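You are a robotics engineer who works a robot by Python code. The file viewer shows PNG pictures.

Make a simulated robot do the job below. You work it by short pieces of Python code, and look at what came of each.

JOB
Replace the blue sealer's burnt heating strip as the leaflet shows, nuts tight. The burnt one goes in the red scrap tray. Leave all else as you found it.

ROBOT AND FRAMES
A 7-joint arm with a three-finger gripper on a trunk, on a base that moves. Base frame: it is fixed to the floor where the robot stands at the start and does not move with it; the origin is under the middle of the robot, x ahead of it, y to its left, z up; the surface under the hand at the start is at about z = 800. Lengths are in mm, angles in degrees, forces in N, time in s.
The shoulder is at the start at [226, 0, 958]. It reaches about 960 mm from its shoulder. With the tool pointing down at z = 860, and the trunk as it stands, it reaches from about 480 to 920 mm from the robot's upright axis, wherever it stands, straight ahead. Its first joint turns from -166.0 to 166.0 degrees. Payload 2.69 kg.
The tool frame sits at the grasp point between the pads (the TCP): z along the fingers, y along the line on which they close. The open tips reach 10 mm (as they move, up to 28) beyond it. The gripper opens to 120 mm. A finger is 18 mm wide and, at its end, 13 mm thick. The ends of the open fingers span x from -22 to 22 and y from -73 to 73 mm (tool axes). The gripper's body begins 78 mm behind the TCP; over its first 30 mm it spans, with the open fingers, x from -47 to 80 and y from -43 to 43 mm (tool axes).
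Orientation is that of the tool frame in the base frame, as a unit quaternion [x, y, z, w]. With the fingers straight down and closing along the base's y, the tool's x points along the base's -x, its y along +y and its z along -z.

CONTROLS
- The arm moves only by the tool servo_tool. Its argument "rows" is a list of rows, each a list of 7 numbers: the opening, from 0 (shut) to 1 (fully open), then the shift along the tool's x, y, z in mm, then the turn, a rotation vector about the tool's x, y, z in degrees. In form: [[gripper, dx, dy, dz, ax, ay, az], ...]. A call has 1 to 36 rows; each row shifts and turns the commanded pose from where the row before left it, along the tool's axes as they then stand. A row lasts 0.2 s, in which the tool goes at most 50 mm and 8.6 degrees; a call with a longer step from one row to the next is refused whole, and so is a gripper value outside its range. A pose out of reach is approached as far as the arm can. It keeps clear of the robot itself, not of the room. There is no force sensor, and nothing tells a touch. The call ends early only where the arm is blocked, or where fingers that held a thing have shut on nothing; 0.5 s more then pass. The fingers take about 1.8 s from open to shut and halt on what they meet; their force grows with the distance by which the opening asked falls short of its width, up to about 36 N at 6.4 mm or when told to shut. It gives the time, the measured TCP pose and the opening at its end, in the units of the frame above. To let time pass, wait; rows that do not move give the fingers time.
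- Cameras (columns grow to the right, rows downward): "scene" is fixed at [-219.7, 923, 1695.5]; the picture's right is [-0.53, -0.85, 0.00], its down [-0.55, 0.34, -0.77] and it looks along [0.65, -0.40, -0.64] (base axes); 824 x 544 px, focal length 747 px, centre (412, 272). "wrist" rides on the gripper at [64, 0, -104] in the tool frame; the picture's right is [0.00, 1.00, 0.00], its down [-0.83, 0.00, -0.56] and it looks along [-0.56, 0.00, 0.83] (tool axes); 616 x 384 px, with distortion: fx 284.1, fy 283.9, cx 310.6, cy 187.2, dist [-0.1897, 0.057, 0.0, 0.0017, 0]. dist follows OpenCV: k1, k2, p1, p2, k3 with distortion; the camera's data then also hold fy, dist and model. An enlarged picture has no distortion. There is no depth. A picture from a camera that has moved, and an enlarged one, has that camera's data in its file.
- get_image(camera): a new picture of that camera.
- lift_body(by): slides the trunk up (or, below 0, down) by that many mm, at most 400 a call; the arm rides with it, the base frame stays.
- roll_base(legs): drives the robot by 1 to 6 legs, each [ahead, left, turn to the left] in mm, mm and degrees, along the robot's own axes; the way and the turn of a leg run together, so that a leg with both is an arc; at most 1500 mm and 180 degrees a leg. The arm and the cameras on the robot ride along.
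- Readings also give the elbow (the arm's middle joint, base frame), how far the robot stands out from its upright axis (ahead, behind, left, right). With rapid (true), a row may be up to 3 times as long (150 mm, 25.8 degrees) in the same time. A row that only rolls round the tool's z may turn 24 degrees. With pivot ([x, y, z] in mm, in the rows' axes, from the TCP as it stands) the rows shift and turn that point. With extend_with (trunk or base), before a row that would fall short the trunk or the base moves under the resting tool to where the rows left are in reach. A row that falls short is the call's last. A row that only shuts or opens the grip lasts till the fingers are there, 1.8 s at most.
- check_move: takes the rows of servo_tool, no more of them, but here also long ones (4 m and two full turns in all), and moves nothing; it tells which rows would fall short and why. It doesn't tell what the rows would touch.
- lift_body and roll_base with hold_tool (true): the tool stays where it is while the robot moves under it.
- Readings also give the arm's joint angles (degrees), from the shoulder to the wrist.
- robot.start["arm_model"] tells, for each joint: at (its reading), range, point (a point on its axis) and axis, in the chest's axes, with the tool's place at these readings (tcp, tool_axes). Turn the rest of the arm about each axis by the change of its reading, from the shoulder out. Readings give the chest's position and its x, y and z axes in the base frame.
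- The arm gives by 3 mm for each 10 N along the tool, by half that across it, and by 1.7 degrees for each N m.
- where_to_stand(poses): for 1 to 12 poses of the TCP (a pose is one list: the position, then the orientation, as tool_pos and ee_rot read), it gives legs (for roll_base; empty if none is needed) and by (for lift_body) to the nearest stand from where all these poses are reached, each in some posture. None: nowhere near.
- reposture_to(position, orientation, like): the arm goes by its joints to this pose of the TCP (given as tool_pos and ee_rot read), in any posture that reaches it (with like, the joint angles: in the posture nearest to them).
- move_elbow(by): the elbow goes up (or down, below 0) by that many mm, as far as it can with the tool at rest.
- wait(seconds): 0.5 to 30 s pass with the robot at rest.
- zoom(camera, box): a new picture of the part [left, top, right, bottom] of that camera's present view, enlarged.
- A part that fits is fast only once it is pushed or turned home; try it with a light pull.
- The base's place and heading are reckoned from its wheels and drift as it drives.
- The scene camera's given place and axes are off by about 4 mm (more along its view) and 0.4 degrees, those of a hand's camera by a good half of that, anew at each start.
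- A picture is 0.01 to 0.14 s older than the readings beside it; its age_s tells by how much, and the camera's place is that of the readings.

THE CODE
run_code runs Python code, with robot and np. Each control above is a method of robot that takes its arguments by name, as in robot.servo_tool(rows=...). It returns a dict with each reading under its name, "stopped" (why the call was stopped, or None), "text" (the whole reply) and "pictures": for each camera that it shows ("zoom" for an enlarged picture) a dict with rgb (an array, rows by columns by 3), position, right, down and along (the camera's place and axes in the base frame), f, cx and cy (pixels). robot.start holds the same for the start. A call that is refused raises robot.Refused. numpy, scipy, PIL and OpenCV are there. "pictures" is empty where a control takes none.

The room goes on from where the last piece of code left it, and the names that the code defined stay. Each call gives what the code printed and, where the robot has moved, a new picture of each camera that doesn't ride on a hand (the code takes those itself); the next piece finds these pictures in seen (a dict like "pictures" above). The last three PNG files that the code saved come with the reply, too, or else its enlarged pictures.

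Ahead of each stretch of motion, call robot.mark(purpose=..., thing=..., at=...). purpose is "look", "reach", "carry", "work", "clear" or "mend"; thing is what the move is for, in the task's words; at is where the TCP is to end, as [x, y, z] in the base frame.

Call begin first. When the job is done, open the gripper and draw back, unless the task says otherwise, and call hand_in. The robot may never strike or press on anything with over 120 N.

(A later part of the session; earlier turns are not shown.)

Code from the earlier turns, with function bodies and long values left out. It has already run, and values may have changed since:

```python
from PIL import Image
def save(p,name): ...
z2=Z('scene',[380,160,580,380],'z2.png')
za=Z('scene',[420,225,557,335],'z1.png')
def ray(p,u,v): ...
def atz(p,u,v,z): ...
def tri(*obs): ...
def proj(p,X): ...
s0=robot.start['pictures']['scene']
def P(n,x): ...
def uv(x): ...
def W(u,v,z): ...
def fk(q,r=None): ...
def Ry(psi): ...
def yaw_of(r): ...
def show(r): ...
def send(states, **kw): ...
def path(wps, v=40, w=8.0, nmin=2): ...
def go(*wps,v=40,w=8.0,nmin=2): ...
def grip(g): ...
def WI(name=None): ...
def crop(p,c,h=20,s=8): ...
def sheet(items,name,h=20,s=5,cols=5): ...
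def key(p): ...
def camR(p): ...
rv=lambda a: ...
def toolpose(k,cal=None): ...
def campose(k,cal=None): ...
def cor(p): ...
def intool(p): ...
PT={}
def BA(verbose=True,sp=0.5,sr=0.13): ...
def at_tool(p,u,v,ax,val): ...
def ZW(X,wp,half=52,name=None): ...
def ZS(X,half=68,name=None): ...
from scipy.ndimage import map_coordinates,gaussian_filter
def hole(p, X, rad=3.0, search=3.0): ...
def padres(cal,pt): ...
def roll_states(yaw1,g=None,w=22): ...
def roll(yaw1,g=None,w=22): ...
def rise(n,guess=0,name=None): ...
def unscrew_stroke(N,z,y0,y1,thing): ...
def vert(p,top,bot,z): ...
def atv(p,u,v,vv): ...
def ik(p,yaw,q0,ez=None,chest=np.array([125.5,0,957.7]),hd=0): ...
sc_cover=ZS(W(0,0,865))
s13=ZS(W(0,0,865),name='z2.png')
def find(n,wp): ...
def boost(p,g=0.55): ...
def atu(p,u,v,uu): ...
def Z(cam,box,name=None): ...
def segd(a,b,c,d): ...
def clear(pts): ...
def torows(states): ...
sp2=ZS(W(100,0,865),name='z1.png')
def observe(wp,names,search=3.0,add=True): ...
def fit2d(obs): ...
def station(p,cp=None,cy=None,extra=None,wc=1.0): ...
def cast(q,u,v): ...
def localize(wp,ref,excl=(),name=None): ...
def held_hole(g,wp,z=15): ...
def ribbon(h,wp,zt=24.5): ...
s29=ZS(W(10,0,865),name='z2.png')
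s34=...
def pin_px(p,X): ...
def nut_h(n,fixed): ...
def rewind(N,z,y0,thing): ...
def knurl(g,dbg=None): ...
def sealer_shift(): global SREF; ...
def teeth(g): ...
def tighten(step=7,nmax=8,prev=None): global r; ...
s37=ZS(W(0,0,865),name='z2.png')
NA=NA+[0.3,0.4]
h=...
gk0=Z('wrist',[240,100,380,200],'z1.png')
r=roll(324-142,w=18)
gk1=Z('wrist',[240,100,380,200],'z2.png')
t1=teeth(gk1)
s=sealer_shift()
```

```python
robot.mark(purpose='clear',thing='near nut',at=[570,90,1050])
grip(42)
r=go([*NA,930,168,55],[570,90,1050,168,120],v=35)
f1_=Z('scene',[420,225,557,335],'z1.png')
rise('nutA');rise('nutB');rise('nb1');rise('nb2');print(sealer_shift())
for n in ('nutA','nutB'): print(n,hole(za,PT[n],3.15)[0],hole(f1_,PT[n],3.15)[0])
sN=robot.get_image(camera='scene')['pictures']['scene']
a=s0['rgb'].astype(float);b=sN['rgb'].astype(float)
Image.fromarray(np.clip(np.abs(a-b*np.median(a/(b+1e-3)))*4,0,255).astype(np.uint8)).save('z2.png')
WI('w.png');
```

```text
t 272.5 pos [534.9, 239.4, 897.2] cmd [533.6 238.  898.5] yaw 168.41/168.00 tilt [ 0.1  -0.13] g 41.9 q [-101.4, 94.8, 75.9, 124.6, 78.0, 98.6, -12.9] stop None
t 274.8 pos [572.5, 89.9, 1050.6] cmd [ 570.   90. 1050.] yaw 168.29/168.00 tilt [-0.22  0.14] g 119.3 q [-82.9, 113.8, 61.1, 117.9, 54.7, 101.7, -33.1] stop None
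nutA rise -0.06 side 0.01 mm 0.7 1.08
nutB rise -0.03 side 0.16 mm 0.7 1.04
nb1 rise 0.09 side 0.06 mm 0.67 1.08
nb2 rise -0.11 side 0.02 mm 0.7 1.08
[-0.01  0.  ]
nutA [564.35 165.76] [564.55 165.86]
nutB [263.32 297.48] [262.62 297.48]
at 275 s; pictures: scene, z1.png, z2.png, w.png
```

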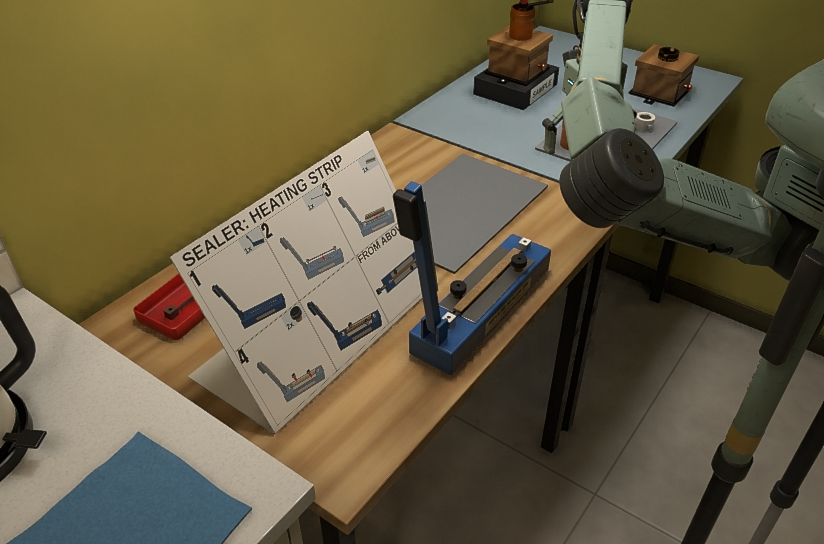

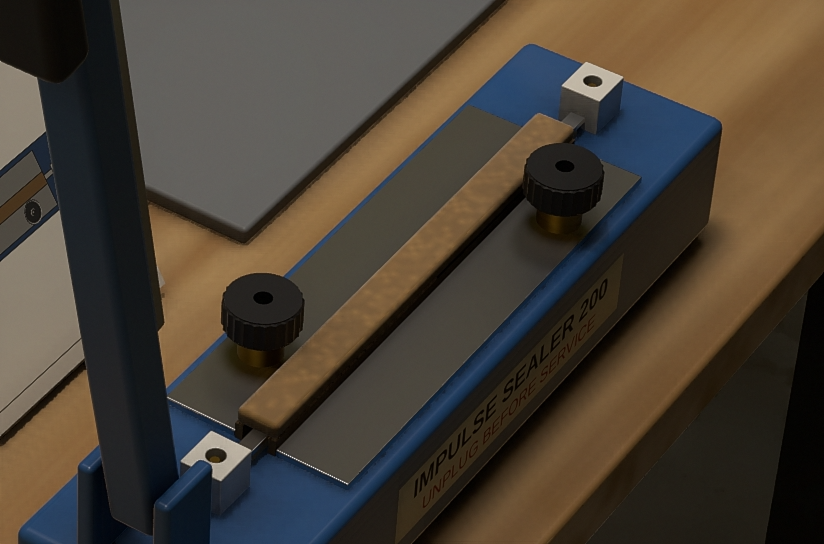

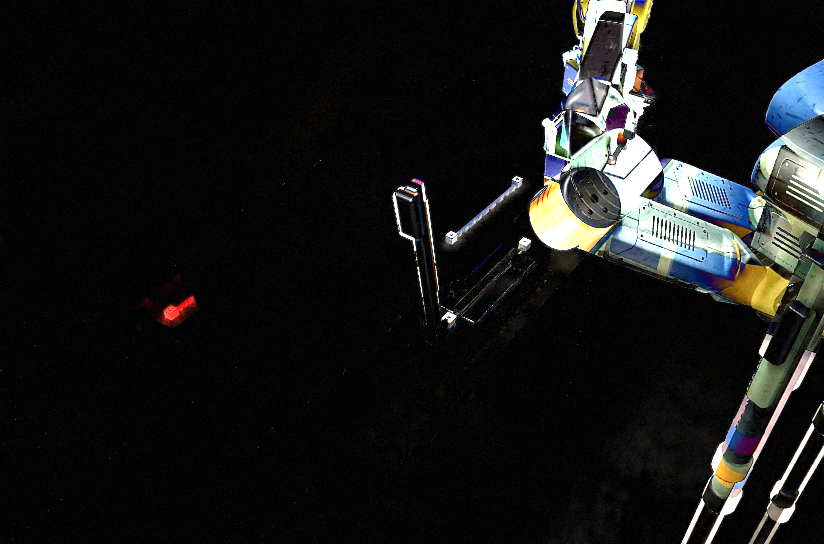

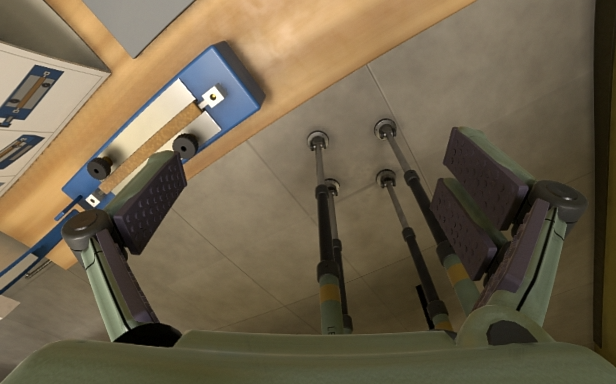

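```python
zN=Z('scene',[380,160,580,380]);sE=ZS(W(0,0,865))
def lever_u(p):
    q=cor(p);us=np.arange(150,185,0.1);P_=np.array([proj(q,W(u,-7,985)) for u in us])
    g=map_coordinates(gaussian_filter(p['rgb'].astype(float).sum(2),1),[P_[:,1],P_[:,0]],order=1);return round(float(us[np.abs(np.gradient(g)).argmax()]),1)
print([(t_,lever_u(p)) for t_,p in [(0,za),(103,sc_cover),(113,s13),(126,sp2),(156,s29),(168,s34),(223,s37),(275,sE)]])
Image.fromarray(np.hstack([z2['rgb'][:,150:450],zN['rgb'][:,150:450]])).save('z1.png')
Z('scene',[100,240,260,360],'z2.png');
```

```text
[(0, 166.3), (103, 167.2), (113, 167.3), (126, 167.2), (156, 167.5), (168, 167.4), (223, 167.7), (275, 168.2)]
at 275 s; pictures: z1.png, z2.png
```

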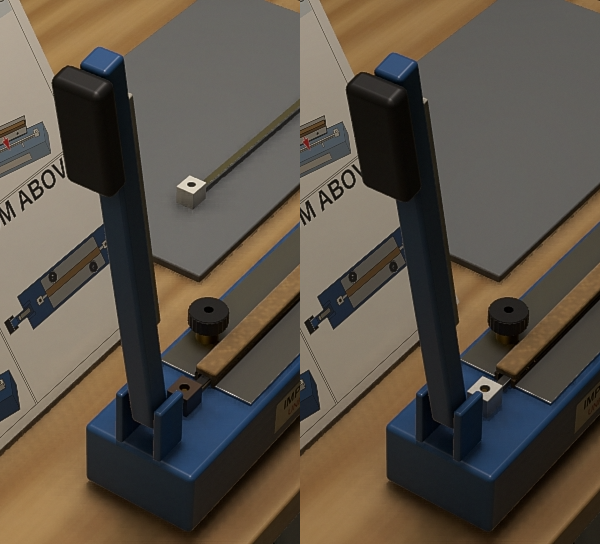

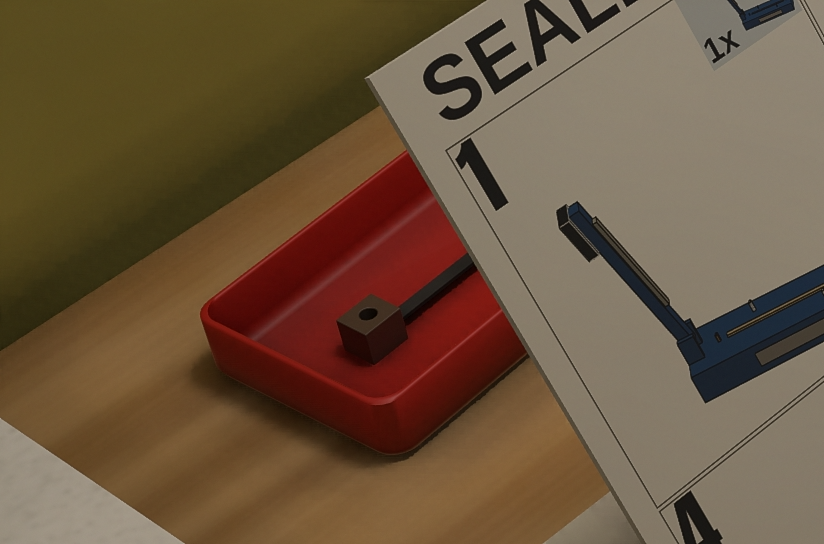

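Request:
hand_in()

```text
Handed in.
```

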